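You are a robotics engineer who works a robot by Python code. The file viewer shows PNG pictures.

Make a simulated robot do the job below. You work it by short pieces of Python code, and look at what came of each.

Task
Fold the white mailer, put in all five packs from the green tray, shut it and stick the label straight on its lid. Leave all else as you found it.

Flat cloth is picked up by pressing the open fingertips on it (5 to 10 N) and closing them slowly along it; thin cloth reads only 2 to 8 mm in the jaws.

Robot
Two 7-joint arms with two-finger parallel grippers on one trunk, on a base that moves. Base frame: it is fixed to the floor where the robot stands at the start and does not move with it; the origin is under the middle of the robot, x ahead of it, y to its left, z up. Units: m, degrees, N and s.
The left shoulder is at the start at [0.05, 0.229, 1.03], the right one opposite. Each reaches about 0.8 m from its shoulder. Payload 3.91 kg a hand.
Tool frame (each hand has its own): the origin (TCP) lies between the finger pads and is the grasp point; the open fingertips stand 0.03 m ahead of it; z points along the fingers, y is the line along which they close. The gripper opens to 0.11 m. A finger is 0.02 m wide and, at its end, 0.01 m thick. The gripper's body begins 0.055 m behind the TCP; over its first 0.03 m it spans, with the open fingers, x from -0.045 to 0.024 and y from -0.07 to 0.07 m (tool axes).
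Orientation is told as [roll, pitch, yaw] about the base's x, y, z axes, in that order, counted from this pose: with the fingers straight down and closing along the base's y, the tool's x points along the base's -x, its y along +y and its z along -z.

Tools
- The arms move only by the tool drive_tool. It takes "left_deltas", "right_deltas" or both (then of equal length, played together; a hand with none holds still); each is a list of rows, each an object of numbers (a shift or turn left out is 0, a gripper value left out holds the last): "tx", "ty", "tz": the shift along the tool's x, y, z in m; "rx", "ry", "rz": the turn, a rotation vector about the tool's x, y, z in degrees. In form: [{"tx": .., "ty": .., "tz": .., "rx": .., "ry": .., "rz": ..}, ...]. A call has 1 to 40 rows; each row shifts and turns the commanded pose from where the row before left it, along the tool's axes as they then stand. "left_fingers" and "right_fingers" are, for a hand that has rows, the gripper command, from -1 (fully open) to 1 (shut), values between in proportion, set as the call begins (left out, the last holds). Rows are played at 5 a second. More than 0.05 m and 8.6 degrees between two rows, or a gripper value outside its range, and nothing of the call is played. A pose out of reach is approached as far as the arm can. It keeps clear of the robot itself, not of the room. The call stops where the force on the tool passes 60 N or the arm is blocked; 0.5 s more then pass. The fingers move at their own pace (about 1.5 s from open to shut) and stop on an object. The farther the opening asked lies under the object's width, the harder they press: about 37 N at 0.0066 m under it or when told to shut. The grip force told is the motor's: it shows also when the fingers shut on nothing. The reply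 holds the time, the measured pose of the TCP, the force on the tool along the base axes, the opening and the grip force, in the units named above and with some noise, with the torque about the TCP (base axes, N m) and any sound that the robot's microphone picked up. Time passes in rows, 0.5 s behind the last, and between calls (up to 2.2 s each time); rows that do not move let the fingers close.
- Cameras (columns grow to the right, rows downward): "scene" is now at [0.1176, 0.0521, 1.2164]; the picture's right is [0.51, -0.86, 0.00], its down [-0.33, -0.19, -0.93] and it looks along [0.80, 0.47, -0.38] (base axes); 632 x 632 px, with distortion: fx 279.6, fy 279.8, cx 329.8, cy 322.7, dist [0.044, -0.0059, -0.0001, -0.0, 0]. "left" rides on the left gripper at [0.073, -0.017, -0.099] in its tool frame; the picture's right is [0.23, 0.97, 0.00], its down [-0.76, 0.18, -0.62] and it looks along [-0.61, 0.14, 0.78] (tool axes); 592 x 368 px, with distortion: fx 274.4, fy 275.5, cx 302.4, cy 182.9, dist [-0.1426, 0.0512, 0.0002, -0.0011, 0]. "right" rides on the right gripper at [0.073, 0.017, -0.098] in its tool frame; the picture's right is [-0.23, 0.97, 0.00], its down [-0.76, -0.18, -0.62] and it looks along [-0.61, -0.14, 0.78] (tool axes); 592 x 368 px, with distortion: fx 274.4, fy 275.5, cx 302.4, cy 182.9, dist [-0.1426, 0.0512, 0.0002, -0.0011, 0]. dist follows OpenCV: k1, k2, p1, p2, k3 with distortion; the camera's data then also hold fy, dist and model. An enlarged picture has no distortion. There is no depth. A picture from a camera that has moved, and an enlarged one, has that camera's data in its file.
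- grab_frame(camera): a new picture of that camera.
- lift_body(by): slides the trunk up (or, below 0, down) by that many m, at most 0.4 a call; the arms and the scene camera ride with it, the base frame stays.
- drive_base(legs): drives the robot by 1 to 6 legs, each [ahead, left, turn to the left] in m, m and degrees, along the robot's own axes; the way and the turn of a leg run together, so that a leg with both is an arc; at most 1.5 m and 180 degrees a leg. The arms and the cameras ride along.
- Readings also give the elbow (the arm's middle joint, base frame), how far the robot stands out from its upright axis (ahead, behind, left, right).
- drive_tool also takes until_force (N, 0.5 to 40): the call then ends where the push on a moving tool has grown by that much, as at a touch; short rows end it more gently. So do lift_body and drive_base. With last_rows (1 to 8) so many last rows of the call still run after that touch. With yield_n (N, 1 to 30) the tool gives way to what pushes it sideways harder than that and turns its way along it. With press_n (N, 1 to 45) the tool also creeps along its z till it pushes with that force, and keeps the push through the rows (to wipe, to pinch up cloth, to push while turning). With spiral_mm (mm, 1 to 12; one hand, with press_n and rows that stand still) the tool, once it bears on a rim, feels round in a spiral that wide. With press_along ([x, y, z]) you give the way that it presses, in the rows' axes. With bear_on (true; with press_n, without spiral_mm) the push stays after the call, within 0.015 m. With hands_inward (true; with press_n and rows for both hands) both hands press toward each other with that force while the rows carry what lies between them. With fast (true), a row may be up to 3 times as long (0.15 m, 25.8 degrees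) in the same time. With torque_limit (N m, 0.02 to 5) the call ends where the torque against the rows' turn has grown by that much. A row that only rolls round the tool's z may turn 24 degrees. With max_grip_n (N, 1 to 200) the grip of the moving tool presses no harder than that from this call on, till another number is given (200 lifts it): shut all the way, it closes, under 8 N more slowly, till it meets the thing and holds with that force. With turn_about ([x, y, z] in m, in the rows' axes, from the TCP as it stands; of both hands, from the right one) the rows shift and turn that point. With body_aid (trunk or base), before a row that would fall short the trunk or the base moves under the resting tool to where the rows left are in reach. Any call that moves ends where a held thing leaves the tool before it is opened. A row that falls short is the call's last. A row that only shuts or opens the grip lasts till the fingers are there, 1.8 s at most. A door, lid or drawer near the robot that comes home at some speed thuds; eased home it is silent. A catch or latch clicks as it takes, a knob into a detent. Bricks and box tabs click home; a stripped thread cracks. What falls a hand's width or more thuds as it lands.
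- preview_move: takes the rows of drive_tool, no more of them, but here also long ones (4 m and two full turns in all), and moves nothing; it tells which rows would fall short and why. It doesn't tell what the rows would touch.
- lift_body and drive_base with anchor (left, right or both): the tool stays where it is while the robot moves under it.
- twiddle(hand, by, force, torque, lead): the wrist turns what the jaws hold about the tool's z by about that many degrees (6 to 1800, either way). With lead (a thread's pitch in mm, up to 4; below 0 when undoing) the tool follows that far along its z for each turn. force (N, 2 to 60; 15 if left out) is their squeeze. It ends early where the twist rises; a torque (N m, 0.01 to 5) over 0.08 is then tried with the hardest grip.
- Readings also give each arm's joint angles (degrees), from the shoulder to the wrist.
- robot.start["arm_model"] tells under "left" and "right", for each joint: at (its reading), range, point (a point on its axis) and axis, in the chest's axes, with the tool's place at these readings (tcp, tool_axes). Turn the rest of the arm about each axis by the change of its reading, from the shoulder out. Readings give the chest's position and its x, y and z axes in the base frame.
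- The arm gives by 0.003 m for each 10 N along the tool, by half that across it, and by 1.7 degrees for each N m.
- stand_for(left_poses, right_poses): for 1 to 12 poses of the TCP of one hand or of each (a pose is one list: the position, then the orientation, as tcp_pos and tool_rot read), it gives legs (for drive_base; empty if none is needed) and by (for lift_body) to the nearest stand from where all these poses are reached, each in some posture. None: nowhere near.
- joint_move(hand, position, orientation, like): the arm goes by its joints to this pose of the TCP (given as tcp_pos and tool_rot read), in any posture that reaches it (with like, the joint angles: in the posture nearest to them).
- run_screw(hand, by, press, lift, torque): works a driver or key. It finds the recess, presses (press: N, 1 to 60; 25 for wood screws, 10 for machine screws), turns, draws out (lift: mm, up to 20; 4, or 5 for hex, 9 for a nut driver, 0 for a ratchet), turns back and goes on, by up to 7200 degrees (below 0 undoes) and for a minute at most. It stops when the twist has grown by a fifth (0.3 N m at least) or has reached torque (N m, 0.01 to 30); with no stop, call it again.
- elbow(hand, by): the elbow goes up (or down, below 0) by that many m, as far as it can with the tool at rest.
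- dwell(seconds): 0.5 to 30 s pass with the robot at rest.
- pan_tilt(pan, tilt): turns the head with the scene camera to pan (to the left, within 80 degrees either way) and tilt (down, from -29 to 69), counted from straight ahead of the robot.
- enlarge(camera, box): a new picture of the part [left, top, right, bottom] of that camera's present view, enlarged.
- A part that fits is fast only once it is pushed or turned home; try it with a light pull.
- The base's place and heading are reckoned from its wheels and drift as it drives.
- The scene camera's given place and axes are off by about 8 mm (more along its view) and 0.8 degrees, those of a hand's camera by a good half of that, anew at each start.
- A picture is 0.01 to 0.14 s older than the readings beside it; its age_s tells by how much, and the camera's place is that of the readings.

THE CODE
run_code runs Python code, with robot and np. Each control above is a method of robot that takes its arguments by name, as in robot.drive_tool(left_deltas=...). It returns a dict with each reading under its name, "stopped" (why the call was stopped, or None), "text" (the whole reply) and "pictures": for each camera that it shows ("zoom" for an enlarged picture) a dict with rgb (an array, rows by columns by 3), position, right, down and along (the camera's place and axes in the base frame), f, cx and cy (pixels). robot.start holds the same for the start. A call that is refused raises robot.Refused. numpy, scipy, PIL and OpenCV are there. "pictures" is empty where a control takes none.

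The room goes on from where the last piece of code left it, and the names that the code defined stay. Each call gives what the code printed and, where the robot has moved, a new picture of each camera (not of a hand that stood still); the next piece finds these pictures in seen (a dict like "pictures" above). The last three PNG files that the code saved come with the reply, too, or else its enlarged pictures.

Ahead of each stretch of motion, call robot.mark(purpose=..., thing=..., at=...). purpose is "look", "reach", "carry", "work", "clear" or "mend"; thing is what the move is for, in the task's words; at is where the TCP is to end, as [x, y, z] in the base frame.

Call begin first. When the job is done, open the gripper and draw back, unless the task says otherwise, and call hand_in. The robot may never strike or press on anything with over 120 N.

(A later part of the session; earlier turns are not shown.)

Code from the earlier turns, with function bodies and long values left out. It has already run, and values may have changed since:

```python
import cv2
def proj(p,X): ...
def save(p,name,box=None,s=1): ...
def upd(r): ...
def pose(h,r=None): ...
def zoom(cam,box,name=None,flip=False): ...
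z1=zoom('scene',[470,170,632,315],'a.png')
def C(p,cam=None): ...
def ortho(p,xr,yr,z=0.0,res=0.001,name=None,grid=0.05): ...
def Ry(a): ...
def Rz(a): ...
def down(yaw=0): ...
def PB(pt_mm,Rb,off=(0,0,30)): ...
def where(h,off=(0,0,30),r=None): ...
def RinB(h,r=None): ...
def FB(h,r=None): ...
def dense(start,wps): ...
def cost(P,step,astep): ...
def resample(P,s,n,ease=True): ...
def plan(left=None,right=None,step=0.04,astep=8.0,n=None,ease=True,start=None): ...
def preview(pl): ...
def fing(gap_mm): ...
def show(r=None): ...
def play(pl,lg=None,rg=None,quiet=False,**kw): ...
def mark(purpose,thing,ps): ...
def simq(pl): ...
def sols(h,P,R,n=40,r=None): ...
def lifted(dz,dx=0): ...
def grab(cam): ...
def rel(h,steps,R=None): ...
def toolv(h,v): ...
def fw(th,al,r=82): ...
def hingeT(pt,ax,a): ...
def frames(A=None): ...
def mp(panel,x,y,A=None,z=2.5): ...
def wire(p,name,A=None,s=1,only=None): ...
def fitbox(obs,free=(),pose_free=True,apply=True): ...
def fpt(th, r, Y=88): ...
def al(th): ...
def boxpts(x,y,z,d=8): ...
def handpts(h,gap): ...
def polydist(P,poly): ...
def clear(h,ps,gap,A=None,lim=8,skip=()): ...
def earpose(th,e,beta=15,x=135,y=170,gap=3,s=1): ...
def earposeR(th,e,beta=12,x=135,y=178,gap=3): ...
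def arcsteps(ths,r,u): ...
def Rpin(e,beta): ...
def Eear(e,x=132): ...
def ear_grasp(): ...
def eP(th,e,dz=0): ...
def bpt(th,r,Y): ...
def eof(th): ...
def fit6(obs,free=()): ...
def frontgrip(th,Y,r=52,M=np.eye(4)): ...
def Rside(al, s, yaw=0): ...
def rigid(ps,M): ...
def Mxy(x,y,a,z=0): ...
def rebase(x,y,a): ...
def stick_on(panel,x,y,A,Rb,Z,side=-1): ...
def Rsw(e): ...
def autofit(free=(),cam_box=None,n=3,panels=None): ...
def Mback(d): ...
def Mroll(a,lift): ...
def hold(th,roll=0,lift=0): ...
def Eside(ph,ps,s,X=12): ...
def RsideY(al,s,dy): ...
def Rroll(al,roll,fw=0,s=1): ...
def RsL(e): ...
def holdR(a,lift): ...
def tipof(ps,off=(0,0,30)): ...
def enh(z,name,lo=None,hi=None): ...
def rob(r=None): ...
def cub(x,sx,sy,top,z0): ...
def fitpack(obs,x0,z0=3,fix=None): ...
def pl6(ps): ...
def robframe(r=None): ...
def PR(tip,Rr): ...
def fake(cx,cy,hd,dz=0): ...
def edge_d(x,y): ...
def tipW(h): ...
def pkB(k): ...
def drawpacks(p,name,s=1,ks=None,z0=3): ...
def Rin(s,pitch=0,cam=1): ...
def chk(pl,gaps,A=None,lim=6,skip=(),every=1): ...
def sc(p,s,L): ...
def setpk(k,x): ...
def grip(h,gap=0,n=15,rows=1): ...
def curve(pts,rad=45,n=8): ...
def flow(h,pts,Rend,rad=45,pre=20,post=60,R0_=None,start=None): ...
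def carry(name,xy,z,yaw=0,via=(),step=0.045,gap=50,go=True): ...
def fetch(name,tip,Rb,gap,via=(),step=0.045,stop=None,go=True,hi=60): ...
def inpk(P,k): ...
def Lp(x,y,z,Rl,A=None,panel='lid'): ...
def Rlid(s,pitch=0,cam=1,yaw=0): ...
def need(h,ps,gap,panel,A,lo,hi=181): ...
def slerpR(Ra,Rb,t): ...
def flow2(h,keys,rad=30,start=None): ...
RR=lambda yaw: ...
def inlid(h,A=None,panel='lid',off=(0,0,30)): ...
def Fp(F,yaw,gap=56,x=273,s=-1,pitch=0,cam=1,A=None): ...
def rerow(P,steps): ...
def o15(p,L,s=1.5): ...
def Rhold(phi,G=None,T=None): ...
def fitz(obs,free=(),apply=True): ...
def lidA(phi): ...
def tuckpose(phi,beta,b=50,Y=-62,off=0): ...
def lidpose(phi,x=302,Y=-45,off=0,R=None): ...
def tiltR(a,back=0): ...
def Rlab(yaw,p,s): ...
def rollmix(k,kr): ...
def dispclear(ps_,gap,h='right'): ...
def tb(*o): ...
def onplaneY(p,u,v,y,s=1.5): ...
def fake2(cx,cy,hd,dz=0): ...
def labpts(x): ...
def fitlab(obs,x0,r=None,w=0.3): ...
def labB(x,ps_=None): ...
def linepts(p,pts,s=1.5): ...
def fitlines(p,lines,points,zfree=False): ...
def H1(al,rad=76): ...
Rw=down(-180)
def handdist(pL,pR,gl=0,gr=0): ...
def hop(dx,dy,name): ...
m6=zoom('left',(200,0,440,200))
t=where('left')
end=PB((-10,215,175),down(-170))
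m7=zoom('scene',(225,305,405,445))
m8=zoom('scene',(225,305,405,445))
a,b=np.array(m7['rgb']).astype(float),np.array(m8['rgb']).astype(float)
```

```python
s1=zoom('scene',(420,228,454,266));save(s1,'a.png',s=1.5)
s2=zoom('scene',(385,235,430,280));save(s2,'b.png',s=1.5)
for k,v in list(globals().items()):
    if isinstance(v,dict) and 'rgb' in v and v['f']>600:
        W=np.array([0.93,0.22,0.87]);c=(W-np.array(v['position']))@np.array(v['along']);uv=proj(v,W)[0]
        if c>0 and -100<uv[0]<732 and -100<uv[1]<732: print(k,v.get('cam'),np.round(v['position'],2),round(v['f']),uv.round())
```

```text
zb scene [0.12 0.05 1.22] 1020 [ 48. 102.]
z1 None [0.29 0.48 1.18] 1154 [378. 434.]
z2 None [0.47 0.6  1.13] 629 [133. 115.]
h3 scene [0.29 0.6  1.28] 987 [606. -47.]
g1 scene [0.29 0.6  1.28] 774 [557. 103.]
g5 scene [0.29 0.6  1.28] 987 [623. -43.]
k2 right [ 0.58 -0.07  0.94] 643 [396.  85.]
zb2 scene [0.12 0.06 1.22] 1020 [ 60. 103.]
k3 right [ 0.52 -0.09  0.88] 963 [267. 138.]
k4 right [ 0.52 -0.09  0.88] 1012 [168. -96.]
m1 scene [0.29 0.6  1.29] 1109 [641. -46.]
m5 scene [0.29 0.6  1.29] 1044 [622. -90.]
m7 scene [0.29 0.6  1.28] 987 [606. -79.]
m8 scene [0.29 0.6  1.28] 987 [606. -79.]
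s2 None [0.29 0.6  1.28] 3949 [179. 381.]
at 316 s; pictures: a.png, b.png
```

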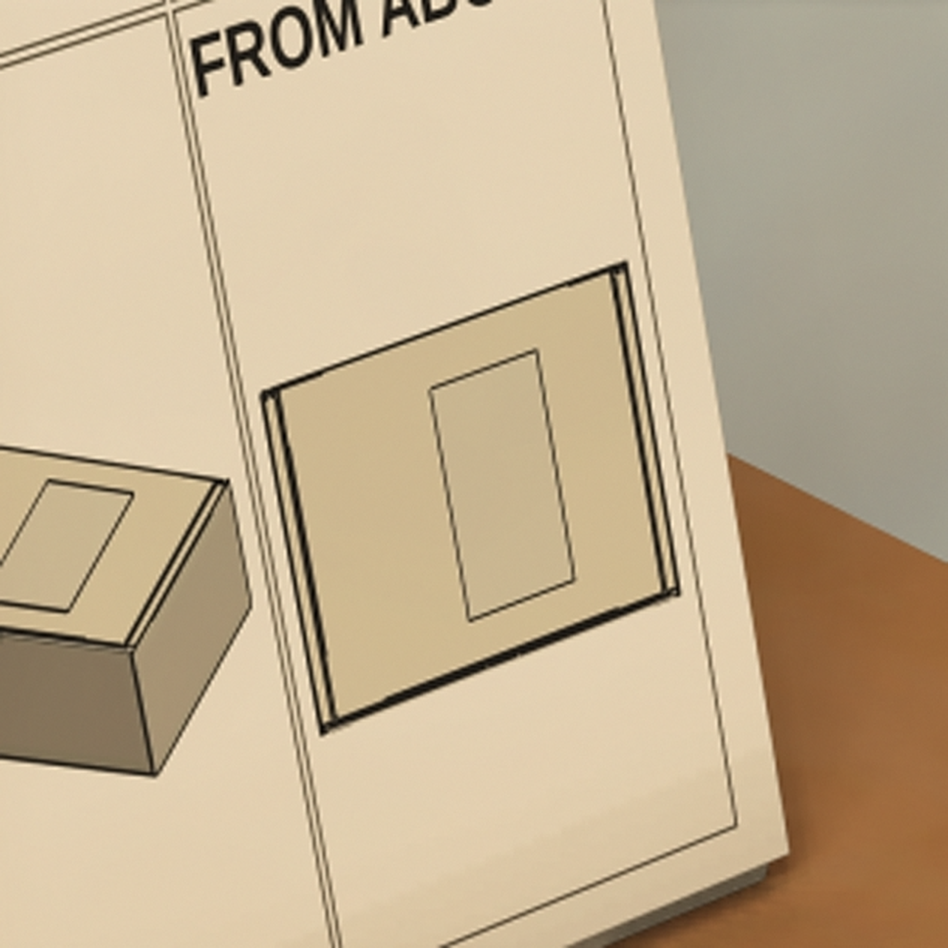

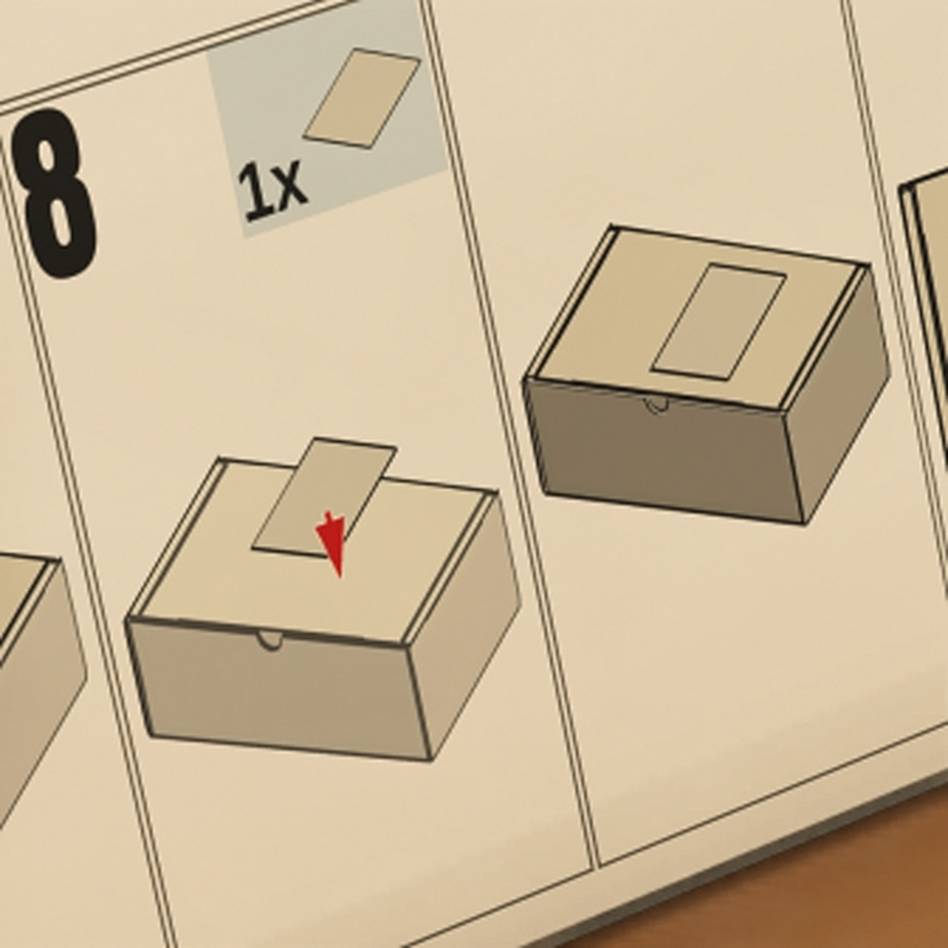

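```python
src=np.float32([[262,394],[627,262],[680,595],[323,734]]);dst=np.float32([[83.5,130],[83.5,-130],[-83.5,-130],[-83.5,130]])
Hm=cv2.getPerspectiveTransform(src,dst);L=cv2.perspectiveTransform(np.float32([[[430,389],[537,349],[575,580],[470,621]]]),Hm)[0];print(L.round(1),L.mean(0))
src=np.float32([[611,225],[870,263],[784,412],[524,377]]);Hm=cv2.getPerspectiveTransform(src,dst);L=cv2.perspectiveTransform(np.float32([[[710,264],[786,275],[727,380],[651,370]]]),Hm)[0];print(L.round(1),L.mean(0))
save(z1,'a.png',s=1.5)
```

```text
[[ 57.9  18.5]
 [ 58.3 -58.4]
 [-56.9 -58.4]
 [-57.2  18.2]] [  0.5005 -20.0209]
[[ 58.5  18.8]
 [ 58.6 -57.6]
 [-58.3 -59. ]
 [-58.7  17.1]] [  0.0403 -20.1822]
at 316 s; pictures: a.png
```

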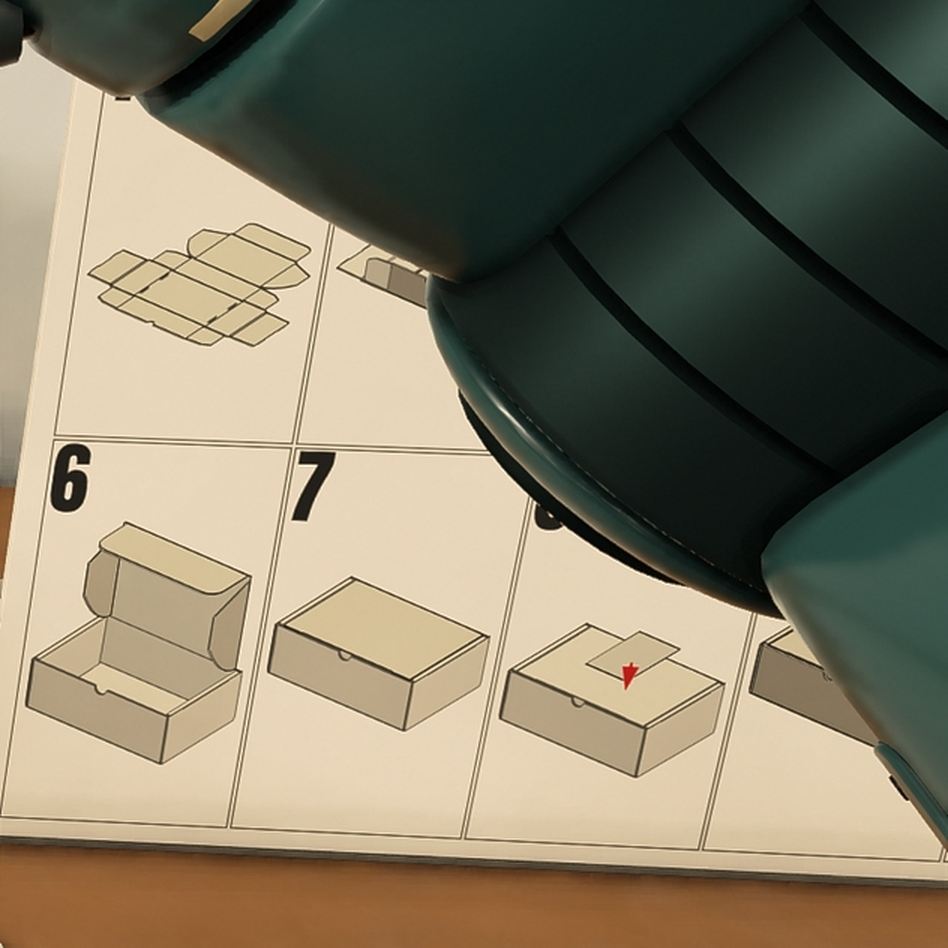

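```python
save(m8,'a.png',s=1.5)
g=lambda p:cv2.cvtColor(np.array(p['rgb']).astype(np.uint8),cv2.COLOR_RGB2GRAY).astype(np.float32)
for nm,(x0,y0,x1,y1) in{'label':(220,190,420,400),'front wall':(20,430,300,550),'sheet corner':(340,0,620,90)}.items():
    print(nm,np.round(cv2.phaseCorrelate(g(m7)[y0:y1,x0:x1].copy(),g(m8)[y0:y1,x0:x1].copy())[0],2))
```

```text
label [-0.02  0.06]
front wall [-0.06 -0.05]
sheet corner [-0.01 -0.02]
at 316 s; pictures: a.png
```

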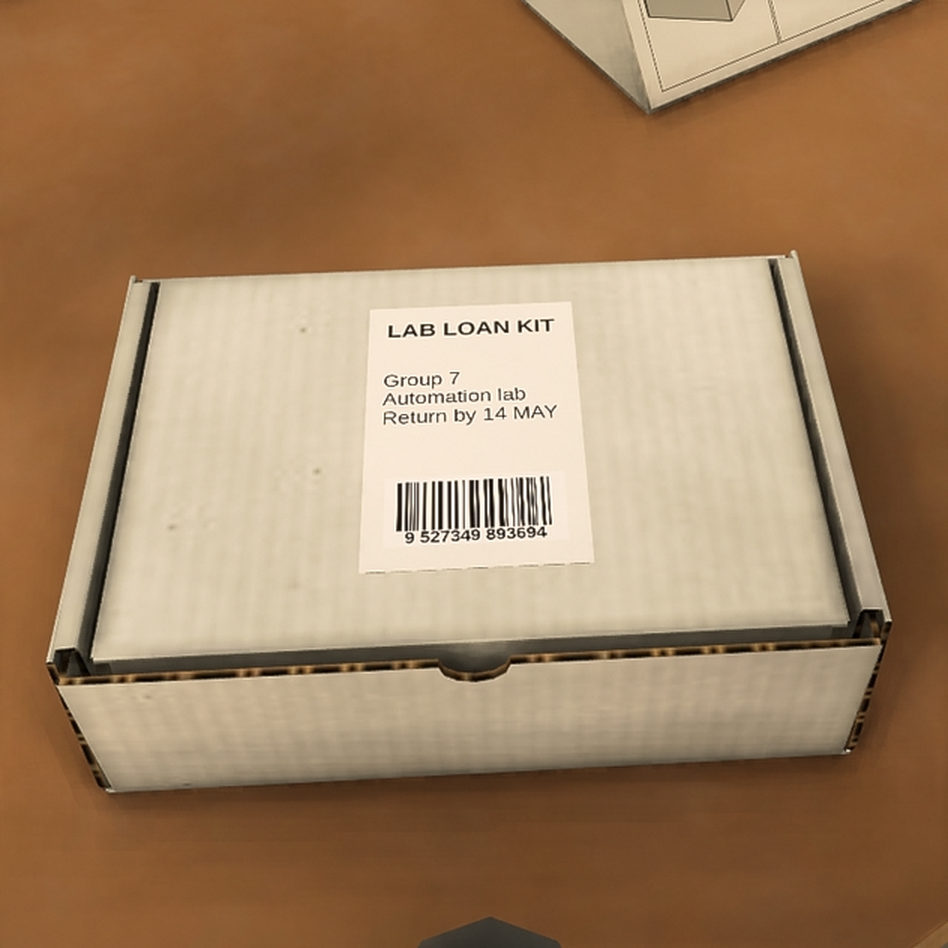

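Request:
hand_in()

```text
Handed in.
```

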